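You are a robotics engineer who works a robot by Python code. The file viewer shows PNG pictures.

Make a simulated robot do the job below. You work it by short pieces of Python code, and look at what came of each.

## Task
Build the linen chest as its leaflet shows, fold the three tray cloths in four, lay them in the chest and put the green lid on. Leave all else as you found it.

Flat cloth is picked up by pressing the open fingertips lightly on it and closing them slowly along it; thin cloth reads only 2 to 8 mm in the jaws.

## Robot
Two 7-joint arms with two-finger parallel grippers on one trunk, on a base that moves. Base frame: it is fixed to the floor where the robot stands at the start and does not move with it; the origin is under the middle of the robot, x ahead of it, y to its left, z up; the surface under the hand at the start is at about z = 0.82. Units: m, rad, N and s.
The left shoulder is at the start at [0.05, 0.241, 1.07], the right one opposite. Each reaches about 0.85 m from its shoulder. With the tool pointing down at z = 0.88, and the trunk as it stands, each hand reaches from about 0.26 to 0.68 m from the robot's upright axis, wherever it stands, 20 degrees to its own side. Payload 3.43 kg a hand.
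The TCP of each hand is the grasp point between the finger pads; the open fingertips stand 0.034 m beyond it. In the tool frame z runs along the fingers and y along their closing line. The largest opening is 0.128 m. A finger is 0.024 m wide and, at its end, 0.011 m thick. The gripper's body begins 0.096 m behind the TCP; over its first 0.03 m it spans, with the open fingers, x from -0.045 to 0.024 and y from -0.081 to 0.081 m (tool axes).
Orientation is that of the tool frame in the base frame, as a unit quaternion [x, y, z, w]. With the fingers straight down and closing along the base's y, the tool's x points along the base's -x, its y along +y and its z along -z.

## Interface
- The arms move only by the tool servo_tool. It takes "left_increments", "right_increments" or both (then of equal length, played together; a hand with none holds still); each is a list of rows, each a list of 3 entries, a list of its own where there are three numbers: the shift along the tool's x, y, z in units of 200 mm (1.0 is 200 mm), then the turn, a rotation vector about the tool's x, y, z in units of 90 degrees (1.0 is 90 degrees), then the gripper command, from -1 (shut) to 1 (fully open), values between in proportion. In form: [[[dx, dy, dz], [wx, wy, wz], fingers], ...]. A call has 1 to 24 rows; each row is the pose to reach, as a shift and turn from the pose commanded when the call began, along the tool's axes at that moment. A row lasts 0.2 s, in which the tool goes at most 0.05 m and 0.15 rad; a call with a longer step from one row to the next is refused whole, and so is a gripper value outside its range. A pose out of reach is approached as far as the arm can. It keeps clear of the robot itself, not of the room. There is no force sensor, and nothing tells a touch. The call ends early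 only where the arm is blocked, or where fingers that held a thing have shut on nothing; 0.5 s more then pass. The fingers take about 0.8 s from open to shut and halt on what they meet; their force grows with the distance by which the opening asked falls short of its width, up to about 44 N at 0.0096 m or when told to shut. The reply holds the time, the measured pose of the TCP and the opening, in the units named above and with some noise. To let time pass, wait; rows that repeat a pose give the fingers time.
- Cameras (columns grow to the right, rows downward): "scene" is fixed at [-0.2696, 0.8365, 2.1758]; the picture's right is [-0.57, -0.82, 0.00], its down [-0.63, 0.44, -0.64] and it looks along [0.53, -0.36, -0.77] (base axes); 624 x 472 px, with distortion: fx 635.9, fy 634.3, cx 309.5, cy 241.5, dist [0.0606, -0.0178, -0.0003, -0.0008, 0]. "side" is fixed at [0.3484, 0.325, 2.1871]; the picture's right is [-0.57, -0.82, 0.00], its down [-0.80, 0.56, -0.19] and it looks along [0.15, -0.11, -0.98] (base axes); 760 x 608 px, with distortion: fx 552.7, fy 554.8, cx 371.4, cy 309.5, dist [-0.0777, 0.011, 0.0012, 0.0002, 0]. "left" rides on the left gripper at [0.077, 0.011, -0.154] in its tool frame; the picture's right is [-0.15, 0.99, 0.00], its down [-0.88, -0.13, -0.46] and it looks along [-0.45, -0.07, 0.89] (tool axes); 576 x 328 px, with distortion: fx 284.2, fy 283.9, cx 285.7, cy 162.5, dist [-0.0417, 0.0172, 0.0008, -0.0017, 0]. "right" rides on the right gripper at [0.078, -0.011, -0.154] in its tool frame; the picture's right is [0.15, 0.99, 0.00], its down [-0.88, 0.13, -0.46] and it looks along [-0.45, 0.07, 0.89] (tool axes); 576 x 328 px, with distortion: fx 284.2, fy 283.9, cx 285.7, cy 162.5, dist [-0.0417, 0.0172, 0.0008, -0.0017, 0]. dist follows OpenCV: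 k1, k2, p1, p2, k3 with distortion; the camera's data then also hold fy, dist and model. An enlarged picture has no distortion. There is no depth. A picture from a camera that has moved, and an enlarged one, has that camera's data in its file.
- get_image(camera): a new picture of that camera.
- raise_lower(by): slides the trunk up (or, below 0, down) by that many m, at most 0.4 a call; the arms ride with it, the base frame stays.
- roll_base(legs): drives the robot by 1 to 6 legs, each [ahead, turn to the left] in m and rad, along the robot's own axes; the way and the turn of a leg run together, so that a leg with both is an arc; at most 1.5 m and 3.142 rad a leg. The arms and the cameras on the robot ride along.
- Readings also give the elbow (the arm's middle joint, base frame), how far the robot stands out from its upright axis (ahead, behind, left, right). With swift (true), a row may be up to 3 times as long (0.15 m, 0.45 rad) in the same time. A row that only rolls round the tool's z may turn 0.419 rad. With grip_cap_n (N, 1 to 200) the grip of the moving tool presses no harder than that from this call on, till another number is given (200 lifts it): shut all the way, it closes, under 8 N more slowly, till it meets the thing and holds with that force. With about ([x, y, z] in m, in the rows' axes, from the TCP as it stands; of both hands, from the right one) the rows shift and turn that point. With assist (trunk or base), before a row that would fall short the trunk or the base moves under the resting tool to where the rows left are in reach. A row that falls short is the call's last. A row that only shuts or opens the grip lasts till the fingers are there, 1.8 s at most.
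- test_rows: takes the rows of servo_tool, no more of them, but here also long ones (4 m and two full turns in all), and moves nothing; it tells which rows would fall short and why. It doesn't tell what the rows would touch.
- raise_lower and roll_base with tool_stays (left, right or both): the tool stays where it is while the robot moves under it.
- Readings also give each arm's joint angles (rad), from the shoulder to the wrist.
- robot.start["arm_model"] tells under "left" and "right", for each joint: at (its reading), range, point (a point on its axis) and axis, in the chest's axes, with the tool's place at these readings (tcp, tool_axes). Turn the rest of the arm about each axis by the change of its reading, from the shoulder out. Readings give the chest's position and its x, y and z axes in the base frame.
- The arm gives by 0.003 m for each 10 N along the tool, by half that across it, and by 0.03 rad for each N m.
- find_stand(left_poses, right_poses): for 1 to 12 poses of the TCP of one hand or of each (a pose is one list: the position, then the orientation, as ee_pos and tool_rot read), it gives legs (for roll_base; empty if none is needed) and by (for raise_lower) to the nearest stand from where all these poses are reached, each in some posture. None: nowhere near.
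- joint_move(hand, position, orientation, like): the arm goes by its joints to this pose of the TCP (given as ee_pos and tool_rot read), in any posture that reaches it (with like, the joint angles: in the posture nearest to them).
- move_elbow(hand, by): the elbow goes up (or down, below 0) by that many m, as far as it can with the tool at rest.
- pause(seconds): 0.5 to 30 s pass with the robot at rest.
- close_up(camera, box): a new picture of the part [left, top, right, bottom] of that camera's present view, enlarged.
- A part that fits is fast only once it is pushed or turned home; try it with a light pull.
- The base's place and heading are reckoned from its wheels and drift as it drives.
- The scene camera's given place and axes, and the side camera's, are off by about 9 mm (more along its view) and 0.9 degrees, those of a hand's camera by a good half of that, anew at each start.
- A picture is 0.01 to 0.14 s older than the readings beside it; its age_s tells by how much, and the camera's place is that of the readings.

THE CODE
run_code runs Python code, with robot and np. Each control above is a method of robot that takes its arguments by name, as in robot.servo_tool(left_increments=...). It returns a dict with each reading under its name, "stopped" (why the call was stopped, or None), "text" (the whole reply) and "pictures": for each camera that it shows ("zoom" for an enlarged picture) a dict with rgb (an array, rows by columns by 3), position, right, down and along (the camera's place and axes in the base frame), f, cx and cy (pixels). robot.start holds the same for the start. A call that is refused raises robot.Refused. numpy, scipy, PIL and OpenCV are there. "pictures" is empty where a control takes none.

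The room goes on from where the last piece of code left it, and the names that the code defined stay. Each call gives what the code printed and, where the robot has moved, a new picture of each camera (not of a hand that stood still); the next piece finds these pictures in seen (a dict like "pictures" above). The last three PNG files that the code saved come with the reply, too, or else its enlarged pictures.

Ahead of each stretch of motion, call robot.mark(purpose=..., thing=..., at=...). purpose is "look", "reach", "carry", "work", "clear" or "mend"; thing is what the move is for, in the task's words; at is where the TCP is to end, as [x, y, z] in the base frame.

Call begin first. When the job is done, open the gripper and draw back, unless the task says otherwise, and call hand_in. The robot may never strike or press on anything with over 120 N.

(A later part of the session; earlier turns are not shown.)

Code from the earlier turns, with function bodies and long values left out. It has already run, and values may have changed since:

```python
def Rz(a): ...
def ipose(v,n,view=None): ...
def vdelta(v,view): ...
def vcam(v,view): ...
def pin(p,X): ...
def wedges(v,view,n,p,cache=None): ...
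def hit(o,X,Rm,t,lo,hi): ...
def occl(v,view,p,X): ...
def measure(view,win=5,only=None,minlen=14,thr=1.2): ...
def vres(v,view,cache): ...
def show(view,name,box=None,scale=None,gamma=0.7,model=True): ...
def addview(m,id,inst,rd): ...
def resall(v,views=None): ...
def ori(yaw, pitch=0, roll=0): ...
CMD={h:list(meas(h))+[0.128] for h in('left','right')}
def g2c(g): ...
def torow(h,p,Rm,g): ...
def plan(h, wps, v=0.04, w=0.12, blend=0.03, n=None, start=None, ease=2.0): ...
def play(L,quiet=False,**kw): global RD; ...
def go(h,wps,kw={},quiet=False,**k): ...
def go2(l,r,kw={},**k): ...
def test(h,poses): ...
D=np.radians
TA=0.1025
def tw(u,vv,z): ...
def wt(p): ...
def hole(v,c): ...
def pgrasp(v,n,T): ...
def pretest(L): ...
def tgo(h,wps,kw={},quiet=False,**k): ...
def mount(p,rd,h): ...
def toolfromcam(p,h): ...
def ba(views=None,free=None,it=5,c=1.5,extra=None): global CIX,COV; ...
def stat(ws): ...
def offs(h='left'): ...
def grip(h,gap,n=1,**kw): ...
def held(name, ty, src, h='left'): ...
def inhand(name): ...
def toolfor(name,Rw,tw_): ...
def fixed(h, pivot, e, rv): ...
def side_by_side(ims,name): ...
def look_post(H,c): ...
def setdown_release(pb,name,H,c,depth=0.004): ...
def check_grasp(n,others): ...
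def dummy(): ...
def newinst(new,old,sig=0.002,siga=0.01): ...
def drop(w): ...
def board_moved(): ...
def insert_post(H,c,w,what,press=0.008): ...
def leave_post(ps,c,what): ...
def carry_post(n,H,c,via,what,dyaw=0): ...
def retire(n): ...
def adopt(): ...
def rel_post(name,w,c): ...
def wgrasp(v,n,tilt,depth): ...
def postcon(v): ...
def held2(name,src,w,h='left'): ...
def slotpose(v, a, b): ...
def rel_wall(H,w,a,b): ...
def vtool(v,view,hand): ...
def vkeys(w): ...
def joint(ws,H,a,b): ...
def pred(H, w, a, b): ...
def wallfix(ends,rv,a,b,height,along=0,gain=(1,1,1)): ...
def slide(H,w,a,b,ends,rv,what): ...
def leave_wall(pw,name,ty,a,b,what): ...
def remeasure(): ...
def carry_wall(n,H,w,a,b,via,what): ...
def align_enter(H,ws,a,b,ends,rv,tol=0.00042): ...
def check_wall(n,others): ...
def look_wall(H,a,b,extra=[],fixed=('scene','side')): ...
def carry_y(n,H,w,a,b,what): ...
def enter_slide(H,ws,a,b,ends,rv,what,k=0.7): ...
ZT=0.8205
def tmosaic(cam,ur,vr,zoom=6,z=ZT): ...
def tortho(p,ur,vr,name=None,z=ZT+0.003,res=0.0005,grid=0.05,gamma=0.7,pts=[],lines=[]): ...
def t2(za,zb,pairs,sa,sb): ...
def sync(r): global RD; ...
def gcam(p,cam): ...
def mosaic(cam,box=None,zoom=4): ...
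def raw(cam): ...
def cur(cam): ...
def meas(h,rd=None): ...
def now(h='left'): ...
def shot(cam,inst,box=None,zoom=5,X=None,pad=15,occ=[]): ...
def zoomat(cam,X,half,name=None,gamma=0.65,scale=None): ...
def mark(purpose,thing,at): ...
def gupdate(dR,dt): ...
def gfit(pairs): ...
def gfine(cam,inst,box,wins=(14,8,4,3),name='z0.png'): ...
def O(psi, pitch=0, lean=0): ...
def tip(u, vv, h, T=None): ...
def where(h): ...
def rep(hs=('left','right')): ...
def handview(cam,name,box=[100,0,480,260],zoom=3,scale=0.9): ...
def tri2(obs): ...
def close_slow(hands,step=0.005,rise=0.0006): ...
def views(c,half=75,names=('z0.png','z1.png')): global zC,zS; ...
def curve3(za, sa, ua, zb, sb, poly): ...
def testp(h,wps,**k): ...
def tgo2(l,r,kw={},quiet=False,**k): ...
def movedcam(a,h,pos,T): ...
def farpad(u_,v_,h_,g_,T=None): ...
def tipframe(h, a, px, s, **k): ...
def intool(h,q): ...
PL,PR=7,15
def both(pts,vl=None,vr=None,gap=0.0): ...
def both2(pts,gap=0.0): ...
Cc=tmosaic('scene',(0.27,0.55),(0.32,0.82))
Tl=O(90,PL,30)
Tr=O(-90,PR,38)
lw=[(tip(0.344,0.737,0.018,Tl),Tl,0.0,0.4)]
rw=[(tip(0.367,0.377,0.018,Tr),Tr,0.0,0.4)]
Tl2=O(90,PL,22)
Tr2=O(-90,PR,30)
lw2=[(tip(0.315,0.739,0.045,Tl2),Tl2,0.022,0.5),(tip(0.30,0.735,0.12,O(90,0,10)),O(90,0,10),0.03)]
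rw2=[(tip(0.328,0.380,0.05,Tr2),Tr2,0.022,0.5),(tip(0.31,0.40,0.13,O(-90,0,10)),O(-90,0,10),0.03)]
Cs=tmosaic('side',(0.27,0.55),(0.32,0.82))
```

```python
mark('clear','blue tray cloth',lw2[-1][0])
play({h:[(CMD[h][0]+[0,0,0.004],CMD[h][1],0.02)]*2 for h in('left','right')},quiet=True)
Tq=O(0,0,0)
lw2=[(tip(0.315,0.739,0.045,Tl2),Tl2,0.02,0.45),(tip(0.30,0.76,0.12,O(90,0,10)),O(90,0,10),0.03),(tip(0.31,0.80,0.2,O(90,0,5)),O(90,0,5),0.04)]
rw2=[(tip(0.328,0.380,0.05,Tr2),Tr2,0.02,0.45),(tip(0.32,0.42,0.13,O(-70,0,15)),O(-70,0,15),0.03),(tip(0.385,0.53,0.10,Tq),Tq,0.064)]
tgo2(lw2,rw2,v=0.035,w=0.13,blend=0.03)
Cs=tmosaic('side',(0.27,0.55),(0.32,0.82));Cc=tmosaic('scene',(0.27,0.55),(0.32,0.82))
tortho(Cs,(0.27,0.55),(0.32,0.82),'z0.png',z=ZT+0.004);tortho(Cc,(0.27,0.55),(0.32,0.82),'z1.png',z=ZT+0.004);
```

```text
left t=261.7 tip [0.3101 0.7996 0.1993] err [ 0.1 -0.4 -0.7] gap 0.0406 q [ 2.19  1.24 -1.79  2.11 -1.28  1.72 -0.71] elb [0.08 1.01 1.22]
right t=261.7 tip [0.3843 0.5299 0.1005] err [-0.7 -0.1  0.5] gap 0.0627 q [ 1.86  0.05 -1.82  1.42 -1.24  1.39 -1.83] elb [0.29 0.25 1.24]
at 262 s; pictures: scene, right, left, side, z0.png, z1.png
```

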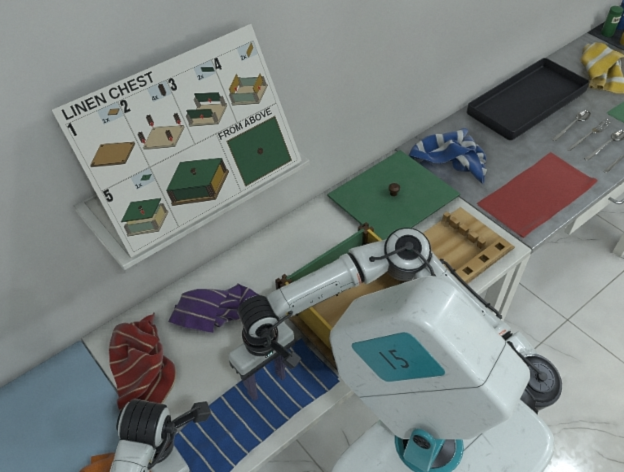

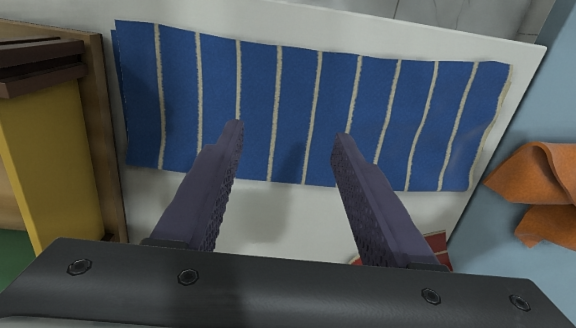

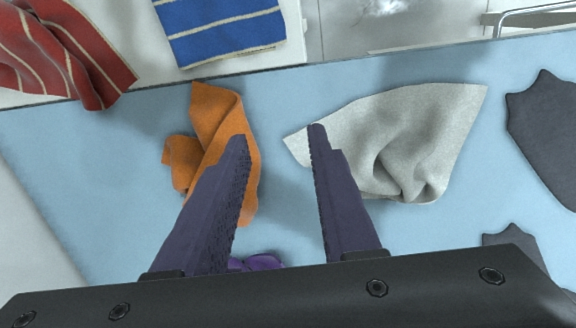

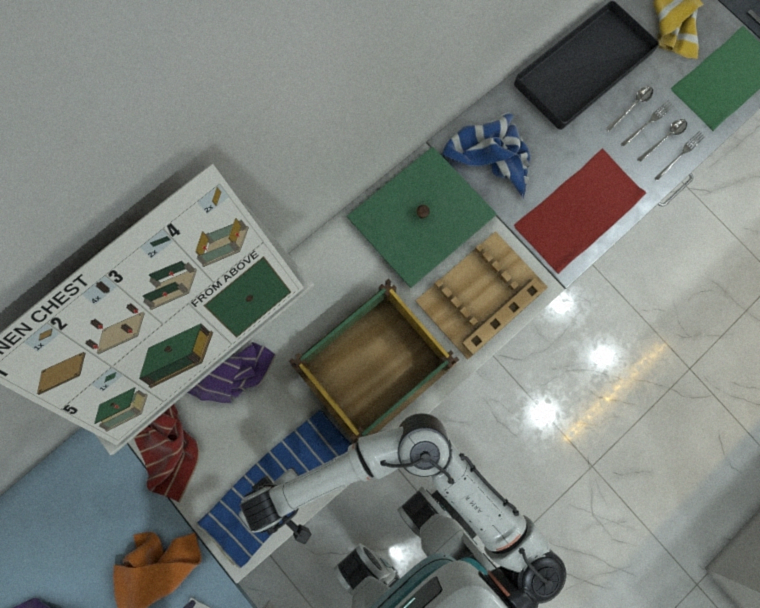

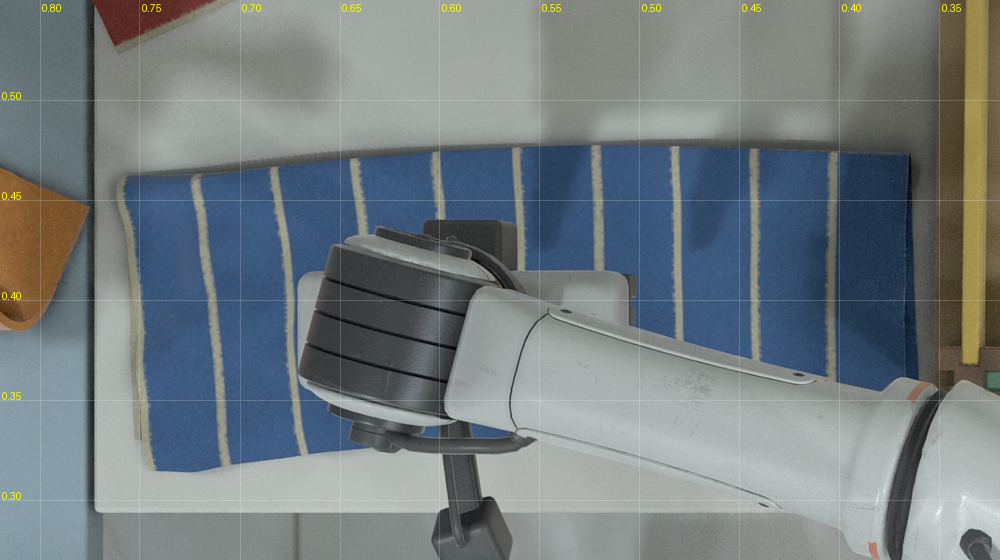

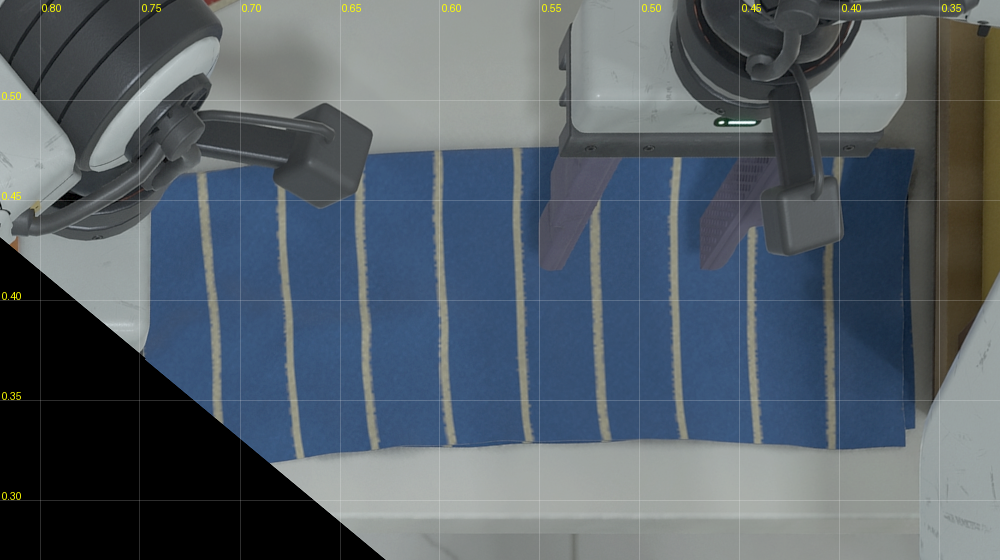

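```python
Tq=O(2,0,0);pm=(0.398,0.5585)
mark('reach','blue tray cloth, middle of the strip',tip(*pm,0.002,Tq))
tgo('right',[(tip(*pm,0.03,Tq),Tq,0.064),(tip(*pm,0.0015,Tq),Tq,0.064,0.3)],v=0.035,blend=0.02)
print(offs('right'))
p0_=CMD['right'][0].copy()
play({'right':[(p0_+[0,0,1e-5*(i%2)*10],Tq,g_) for i,g_ in enumerate([0.059,0.054,0.049,0.044,0.039])]})
views((0.40,0.558,ZT+0.01),55)
aR=handview('right','z2.png',[150,0,430,220],3,1.2)
```

```text
right t=263.4 tip [0.3977 0.5581 0.0014] err [-0.1 -0.4 -0.1] gap 0.0627 q [ 1.68 -0.09 -1.94  1.24 -1.34  1.26 -1.9 ] elb [0.3  0.29 1.18]
(array([-0.0003, -0.0004, -0.0002]), array([[ 1.    ,  0.0028,  0.0043],
       [-0.0028,  1.    ,  0.001 ],
       [-0.0043, -0.001 ,  1.    ]]))
right t=265.8 tip [0.3976 0.5582 0.0014] err [-0.2 -0.2 -0.1] gap 0.0388 q [ 1.68 -0.09 -1.94  1.24 -1.34  1.26 -1.9 ] elb [0.3  0.29 1.18]
at 266 s; pictures: scene, right, side, z0.png, z1.png, z2.png
```

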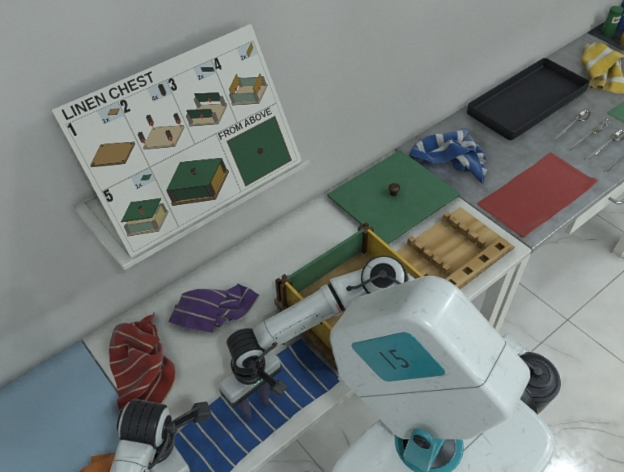

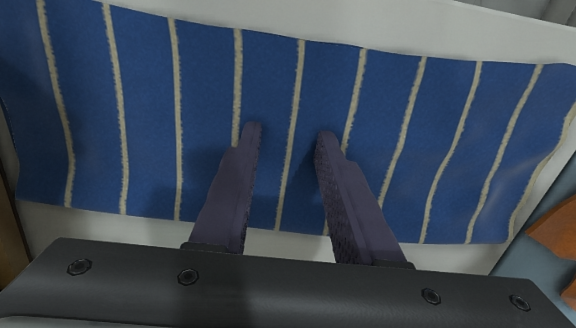

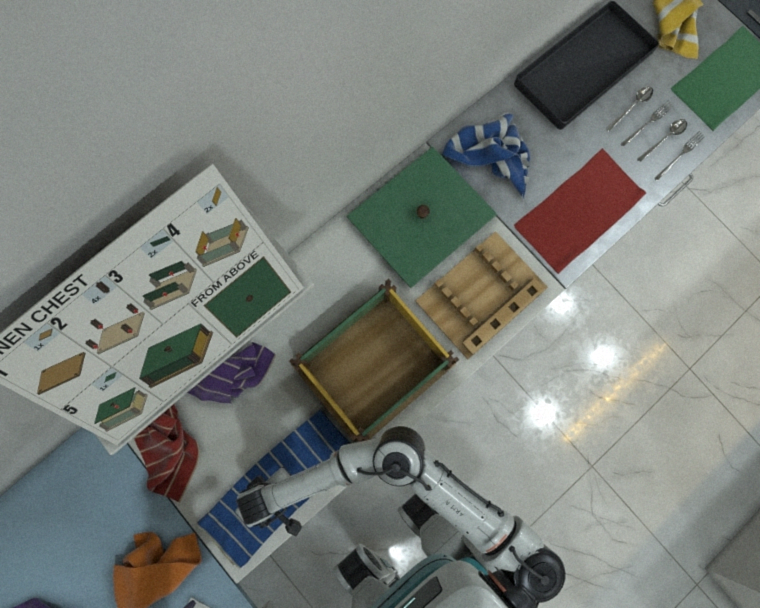

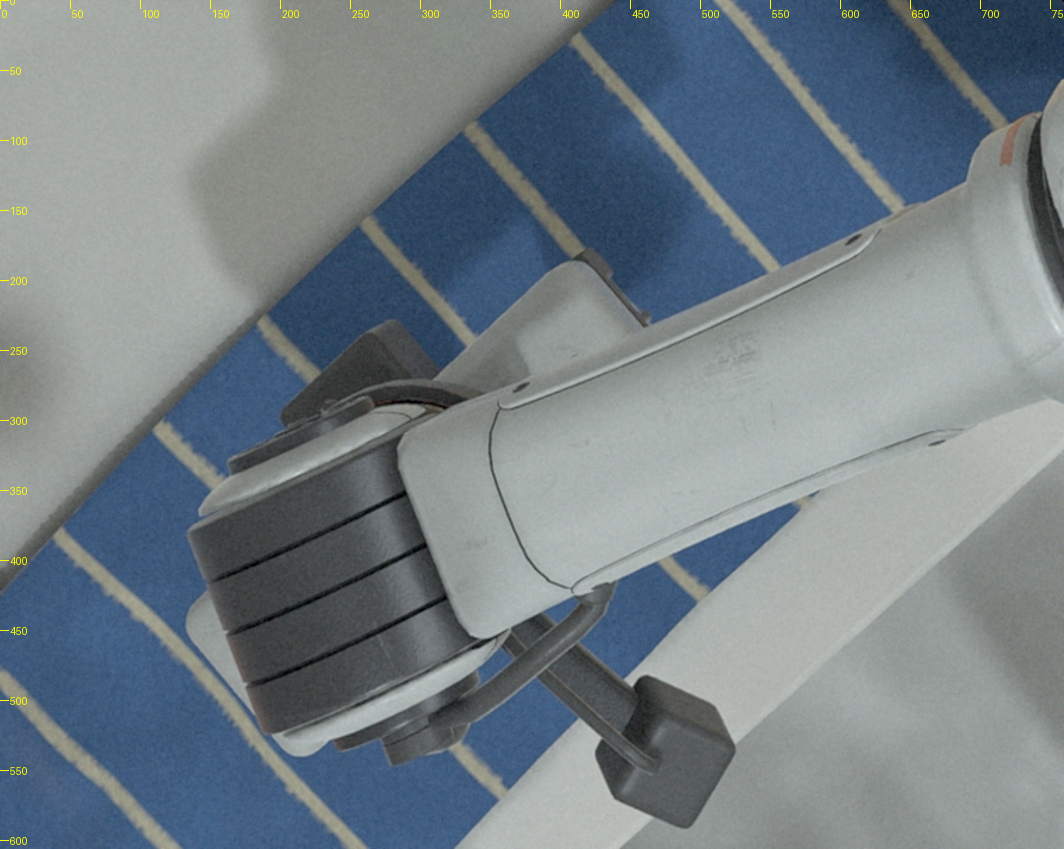

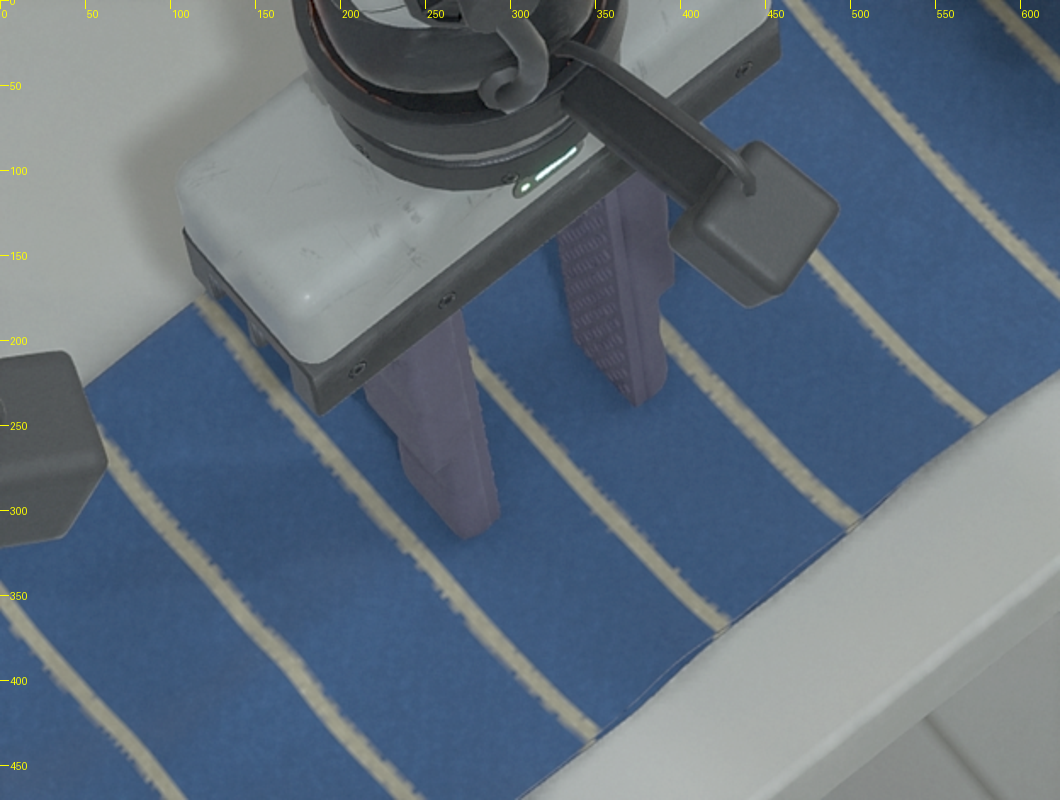

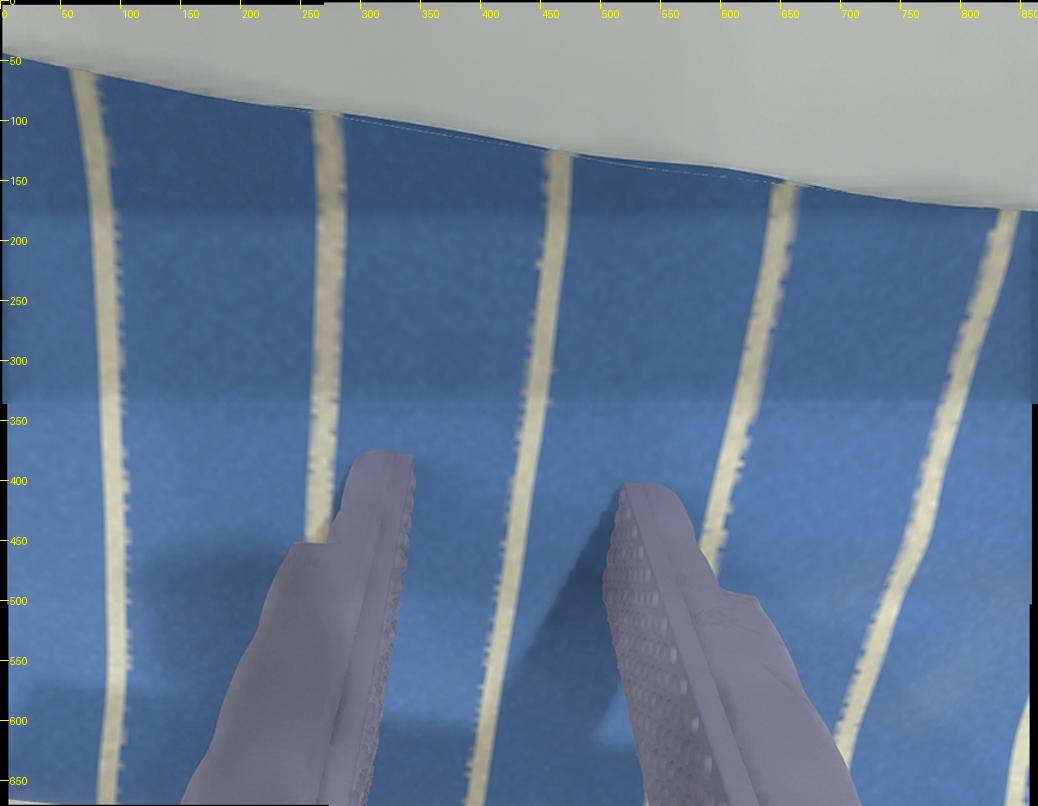

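```python
play({'right':[(p0_+[0,0,0.001],Tq,0.066)]*2},quiet=True)
for h_ in (0.0,-0.001,-0.002):
    play({'right':[(tip(*pm,h_,Tq),Tq,0.066)]},quiet=True)
    print(h_,(offs('right')[0]*1e3).round(2),where('right'))
    if offs('right')[0][2]>0.0007: break
dummy()
```

```text
0.0 [-0.27 -0.31  0.92] [0.3977 0.5582 0.001 ]
at 267 s; pictures: scene, right, side, d.png
```

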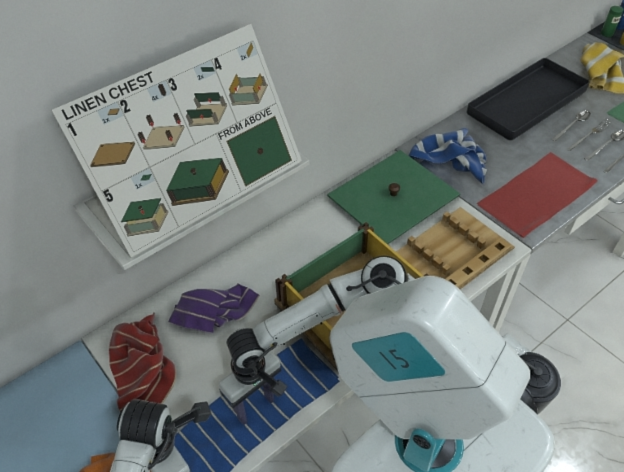

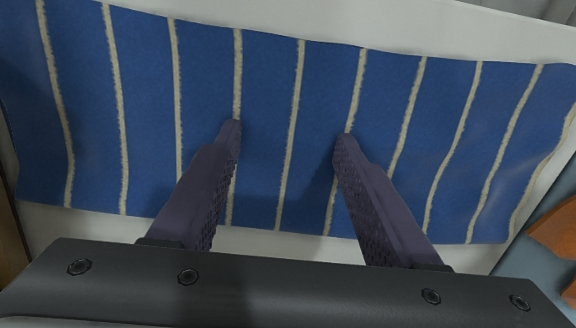

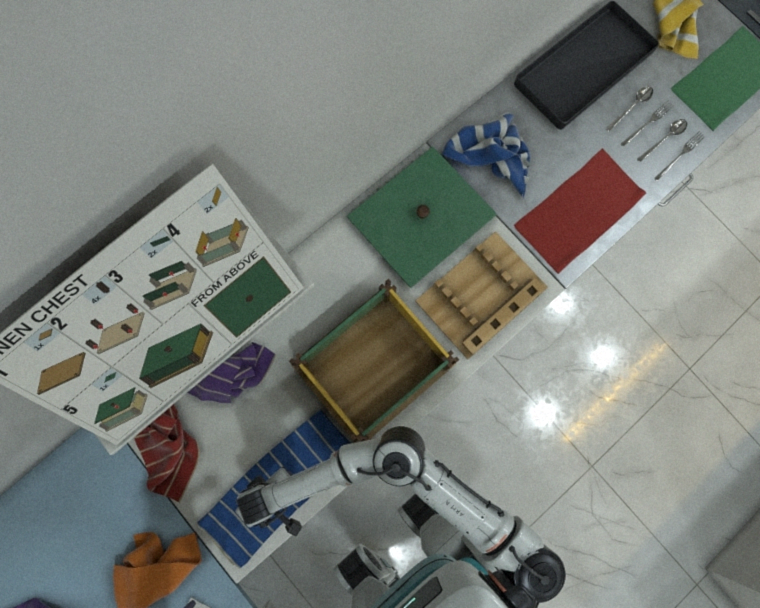

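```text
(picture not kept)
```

```python
p0_=tip(*pm,-0.0007,Tq)
mark('work','blue tray cloth',p0_)
play({'right':[(p0_+[0,0,1e-4*(i%2)],Tq,g_) for i,g_ in enumerate([0.066,0.062,0.058,0.054,0.050,0.046,0.042])]})
zC=zoomat('scene',tw(0.39,0.558,ZT+0.01),45,'z1.png',scale=1.7)
aR=zoomat('right',tw(0.38,0.558,ZT+0.01),150,'z2.png',scale=1.9)
```

```text
right t=269.9 tip [0.3977 0.5586 0.0009] err [-0.3  0.1  1.6] gap 0.042 q [ 1.68 -0.09 -1.94  1.24 -1.34  1.25 -1.9 ] elb [0.3  0.29 1.18]
at 270 s; pictures: scene, right, side, z1.png, z2.png
```

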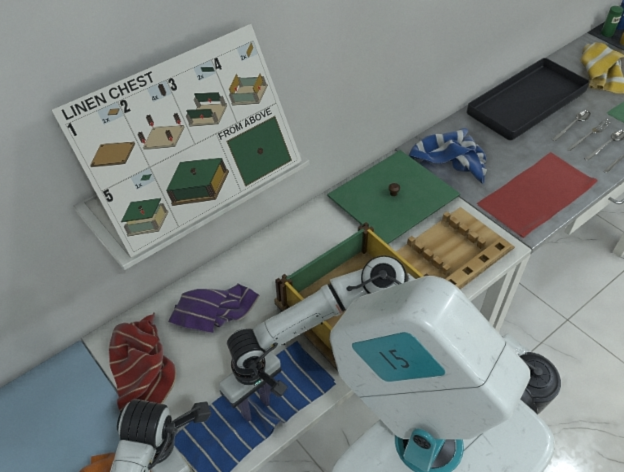

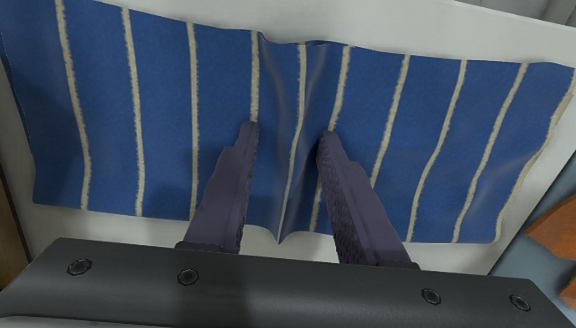

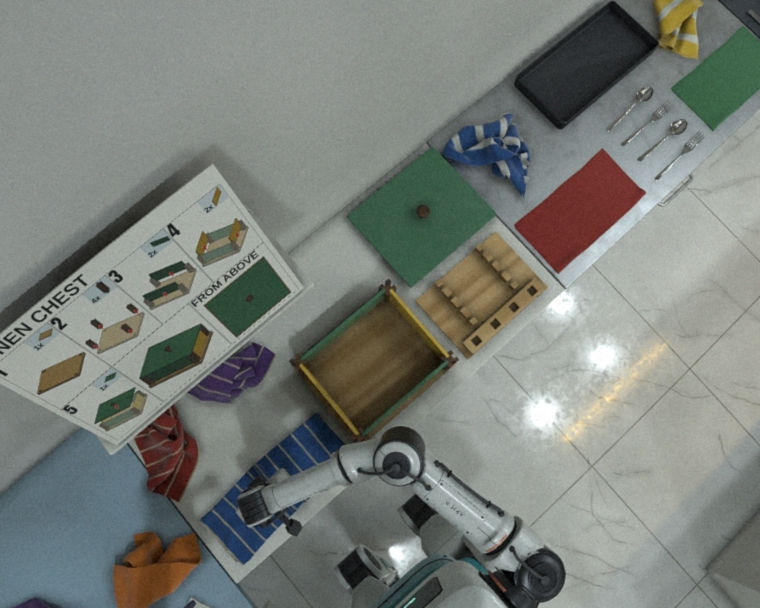

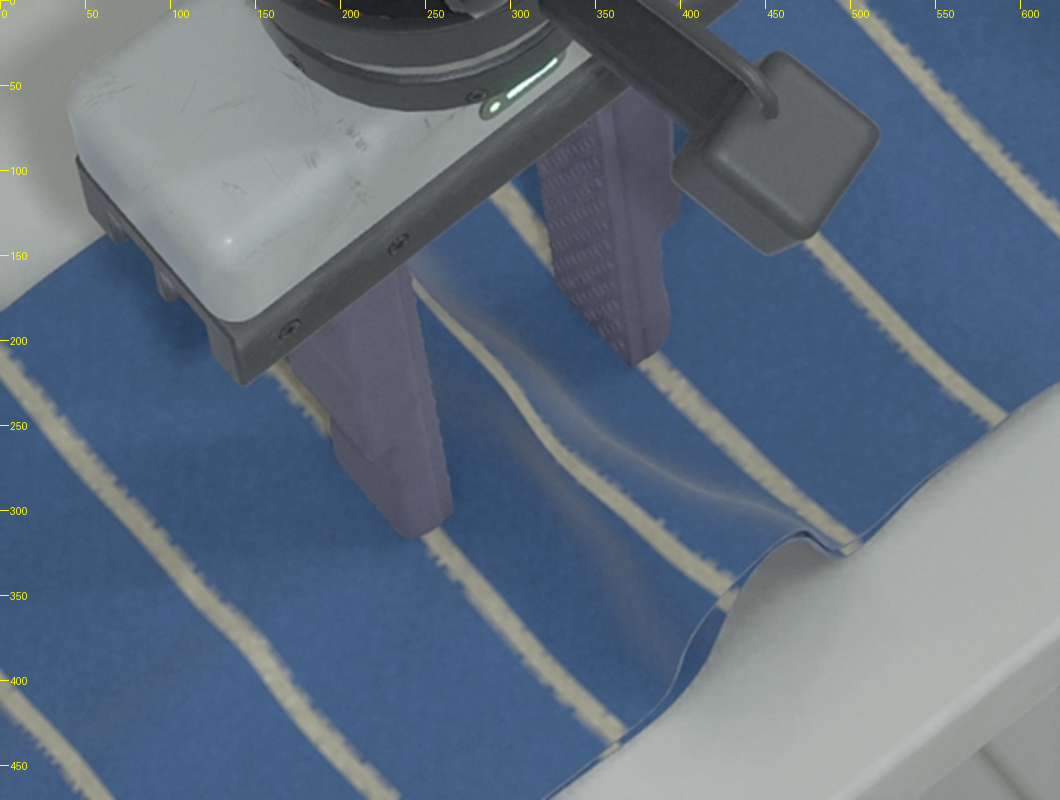

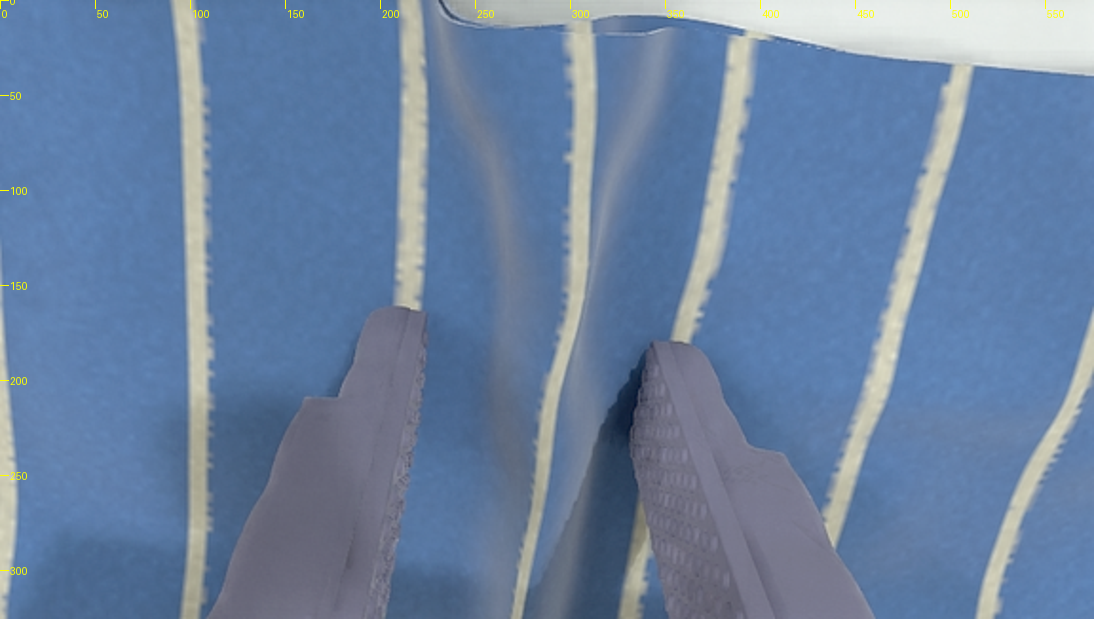

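```python
play({'right':[(p0_+[0,0,1e-4*(i%2)+(0.001 if g_<0.015 else 0)],Tq,g_) for i,g_ in enumerate([0.037,0.032,0.027,0.022,0.017,0.012,0.0,0.0])]})
grip('right',0.0,quiet=True)
mark('work','blue tray cloth',tip(0.41,0.545,0.21,Tq))
tgo('right',[(tip(*pm,0.04,Tq),Tq,0.0,0.5),(tip(0.40,0.555,0.21,Tq),Tq,0.0)],v=0.025,blend=0.02)
views((0.40,0.555,ZT+0.12),85)
aL=handview('left','z2.png',[100,0,460,160],3,1.0)
```

```text
right t=282.3 tip [0.3979 0.5586 0.0012] err [-0.2  0.1  0.8] gap 0.0043 q [ 1.68 -0.08 -1.94  1.25 -1.34  1.25 -1.9 ] elb [0.3  0.29 1.18]
right t=285.4 tip [0.4    0.555  0.2108] err [-0.1 -0.   0.8] gap 0.0041 q [ 2.   -0.06 -1.7   1.14 -1.12  1.61 -1.99] elb [0.27 0.28 1.28]
at 287 s; pictures: scene, right, side, z0.png, z1.png, z2.png
```

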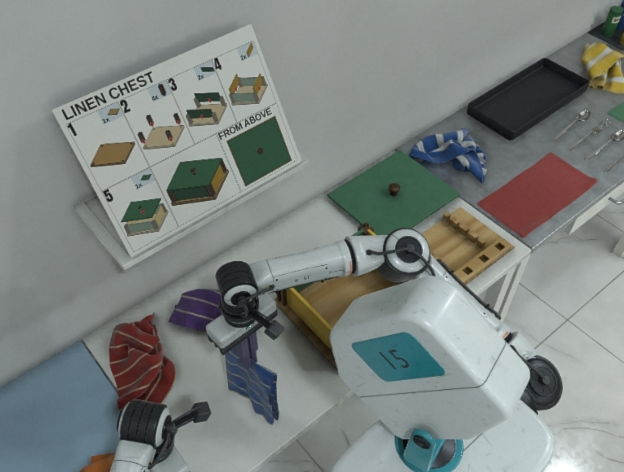

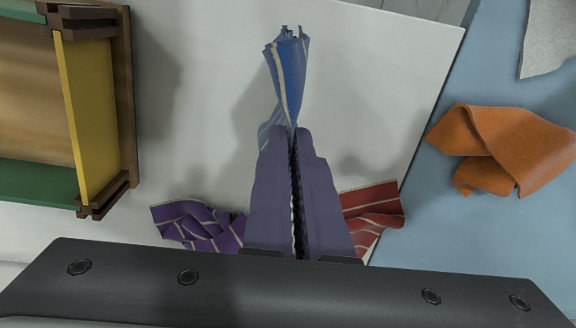

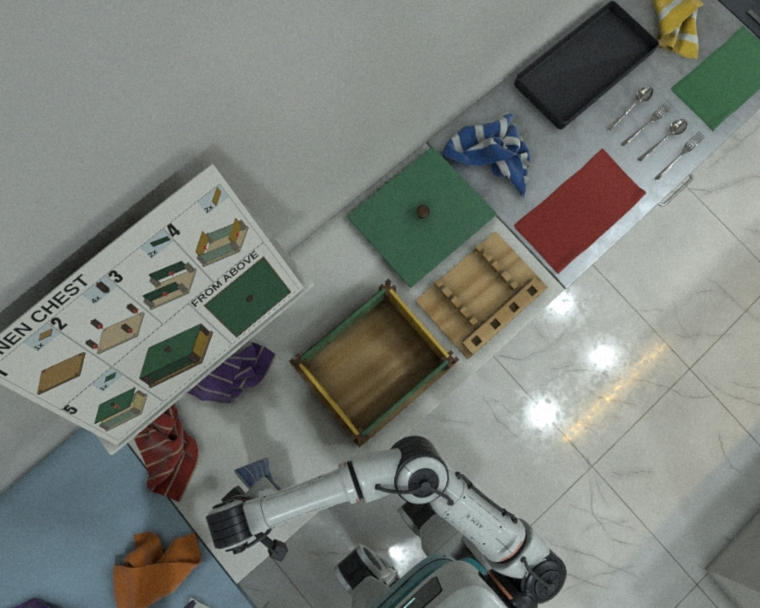

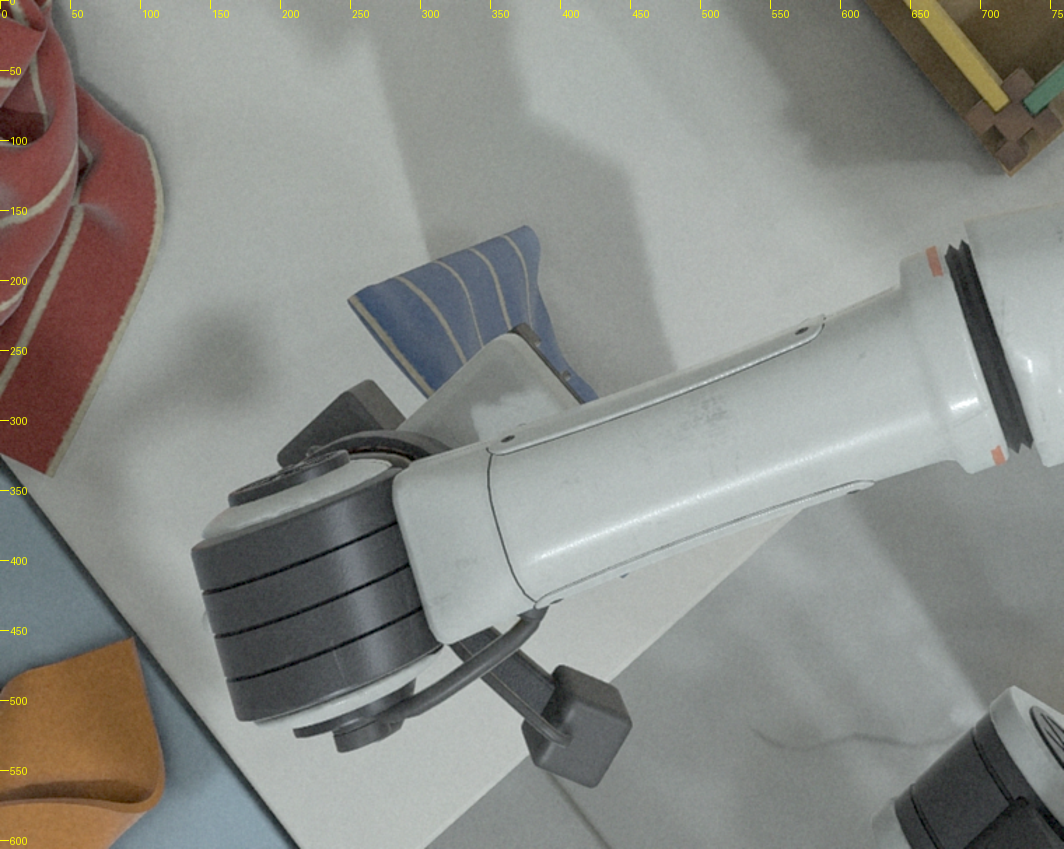

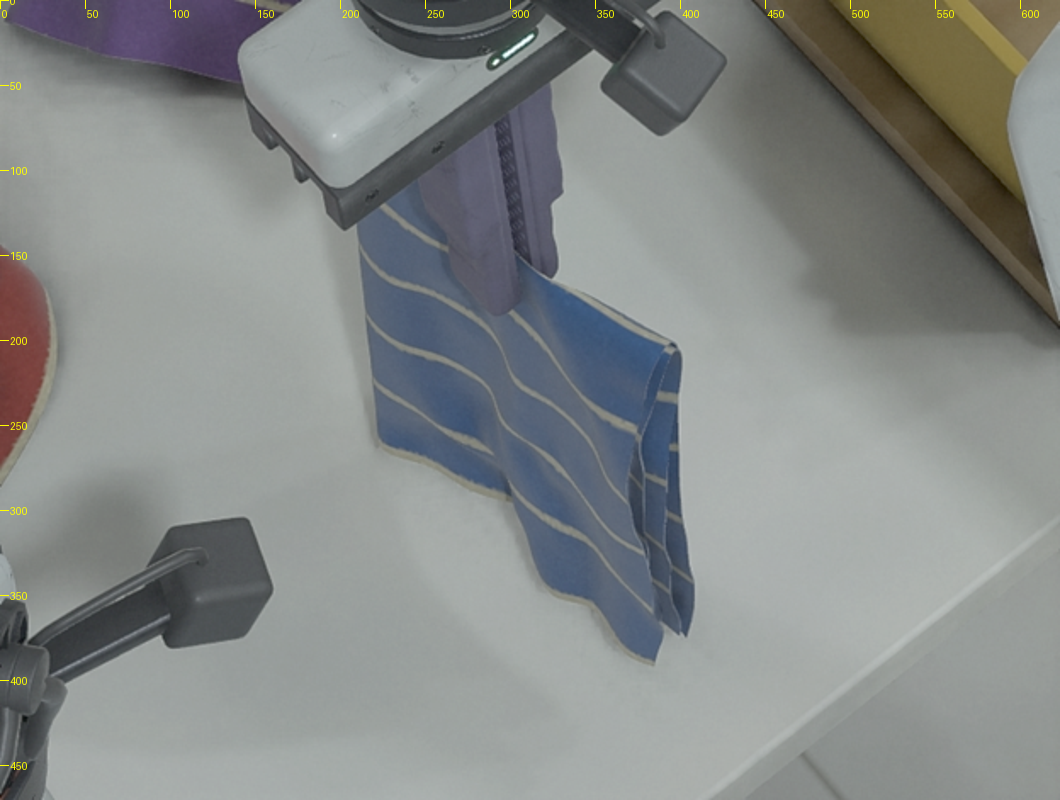

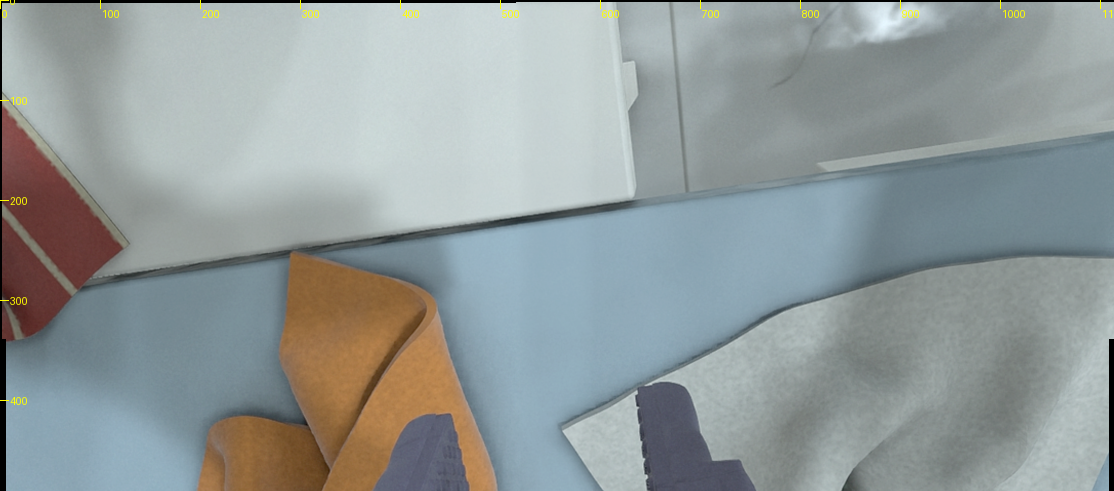

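```python
def OR(psi,roll=0,pitch=0): return Rz(TA)@ori(D(psi),D(pitch),D(roll))
def into_chest(hf,uc=0.468,ve=0.130):
    W=[]
    for u_,v_,h_,ro,f_ in [(uc-0.005,0.43,0.215,3,1),(uc,0.33,0.185,10,1),(uc,0.24,0.135,16,1),(uc,0.175,hf+0.055,20,0.8),(uc,ve,hf+0.016,20,0.6)]:
        T=OR(0,ro);W.append((tip(u_,v_,h_,T),T,0.0,f_))
    return W
W=into_chest(0.0185)
mark('carry','blue tray cloth',W[-1][0])
tgo('right',W,v=0.028,blend=0.04)
Cs=tmosaic('side',(0.33,0.62),(0.02,0.40))
tortho(Cs,(0.33,0.62),(0.02,0.40),'z0.png',z=ZT+0.022,res=0.0004)
zC=zoomat('scene',tw(0.47,0.2,ZT+0.05),75,'z1.png',scale=1.7)
```

```text
right t=291.5 tip [0.4684 0.1297 0.0344] err [ 0.4 -0.3 -0. ] gap 0.0041 q [ 1.6   1.01 -1.77  1.23 -1.15  1.35 -2.99] elb [ 0.17 -0.01  1.16]
at 292 s; pictures: scene, right, side, z0.png, z1.png
```

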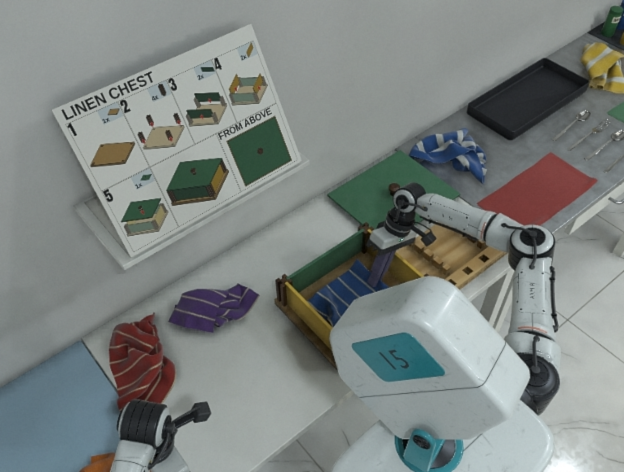

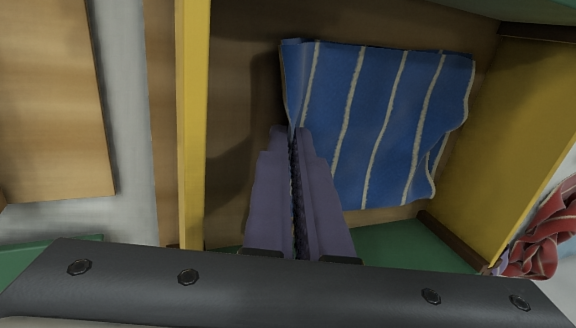

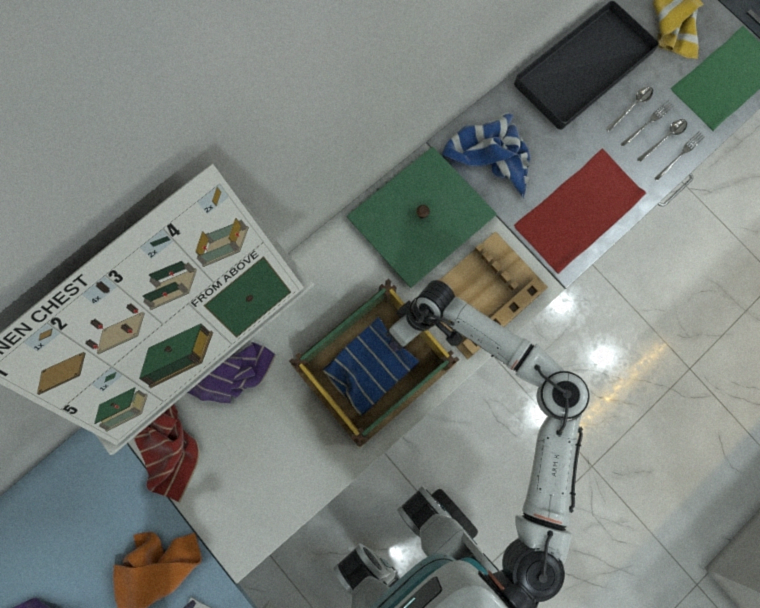

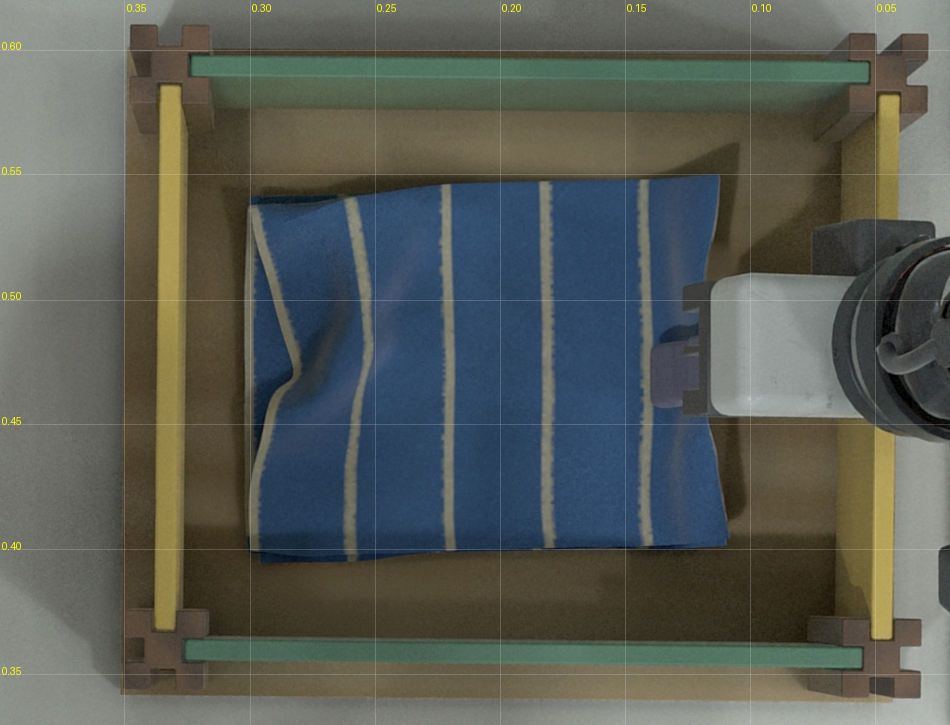

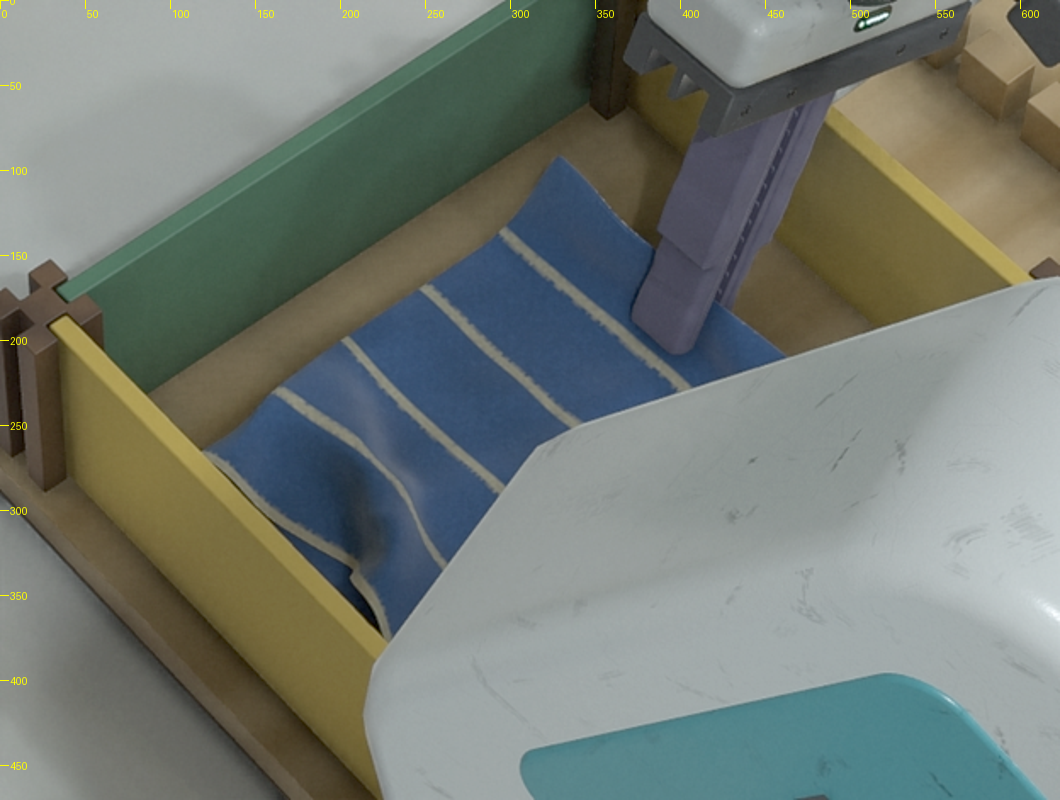

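```python
def leave_chest(hf,uc=0.468,ve=0.130,then=[]):
    T=OR(0,20);T2=OR(-5,12)
    W=[(tip(uc,ve-0.016,hf+0.055,T),T,0.024,0.5),(tip(uc,ve+0.01,0.17,T2),T2,0.03)]+then
    mark('clear','tray cloth',W[-1][0])
    play({'right':[(CMD['right'][0]+[0,0,0.003],CMD['right'][1],0.024)]*2},quiet=True)
    tgo('right',W,v=0.035,blend=0.03)
T_=O(-30,0,0)
leave_chest(0.0185,then=[(tip(0.45,0.22,0.22,T_),T_,0.04)])
Cs=tmosaic('side',(0.33,0.62),(0.02,0.40))
tortho(Cs,(0.33,0.62),(0.02,0.40),'z0.png',z=ZT+0.022,res=0.0005)
Cc=tmosaic('scene',(0.48,0.83),(0.32,0.84));Cs=tmosaic('side',(0.48,0.83),(0.32,0.84))
tortho(Cc,(0.48,0.83),(0.32,0.84),'z1.png',z=ZT+0.008,res=0.0004);tortho(Cs,(0.48,0.83),(0.32,0.84),'z2.png',z=ZT+0.008,res=0.0004);
```

```text
right t=295.0 tip [0.4504 0.2198 0.2199] err [ 0.4 -0.1 -0.1] gap 0.0401 q [ 2.05  0.74 -1.8   1.44 -1.24  1.71 -1.93] elb [0.21 0.05 1.26]
at 295 s; pictures: scene, right, side, z0.png, z1.png, z2.png
```

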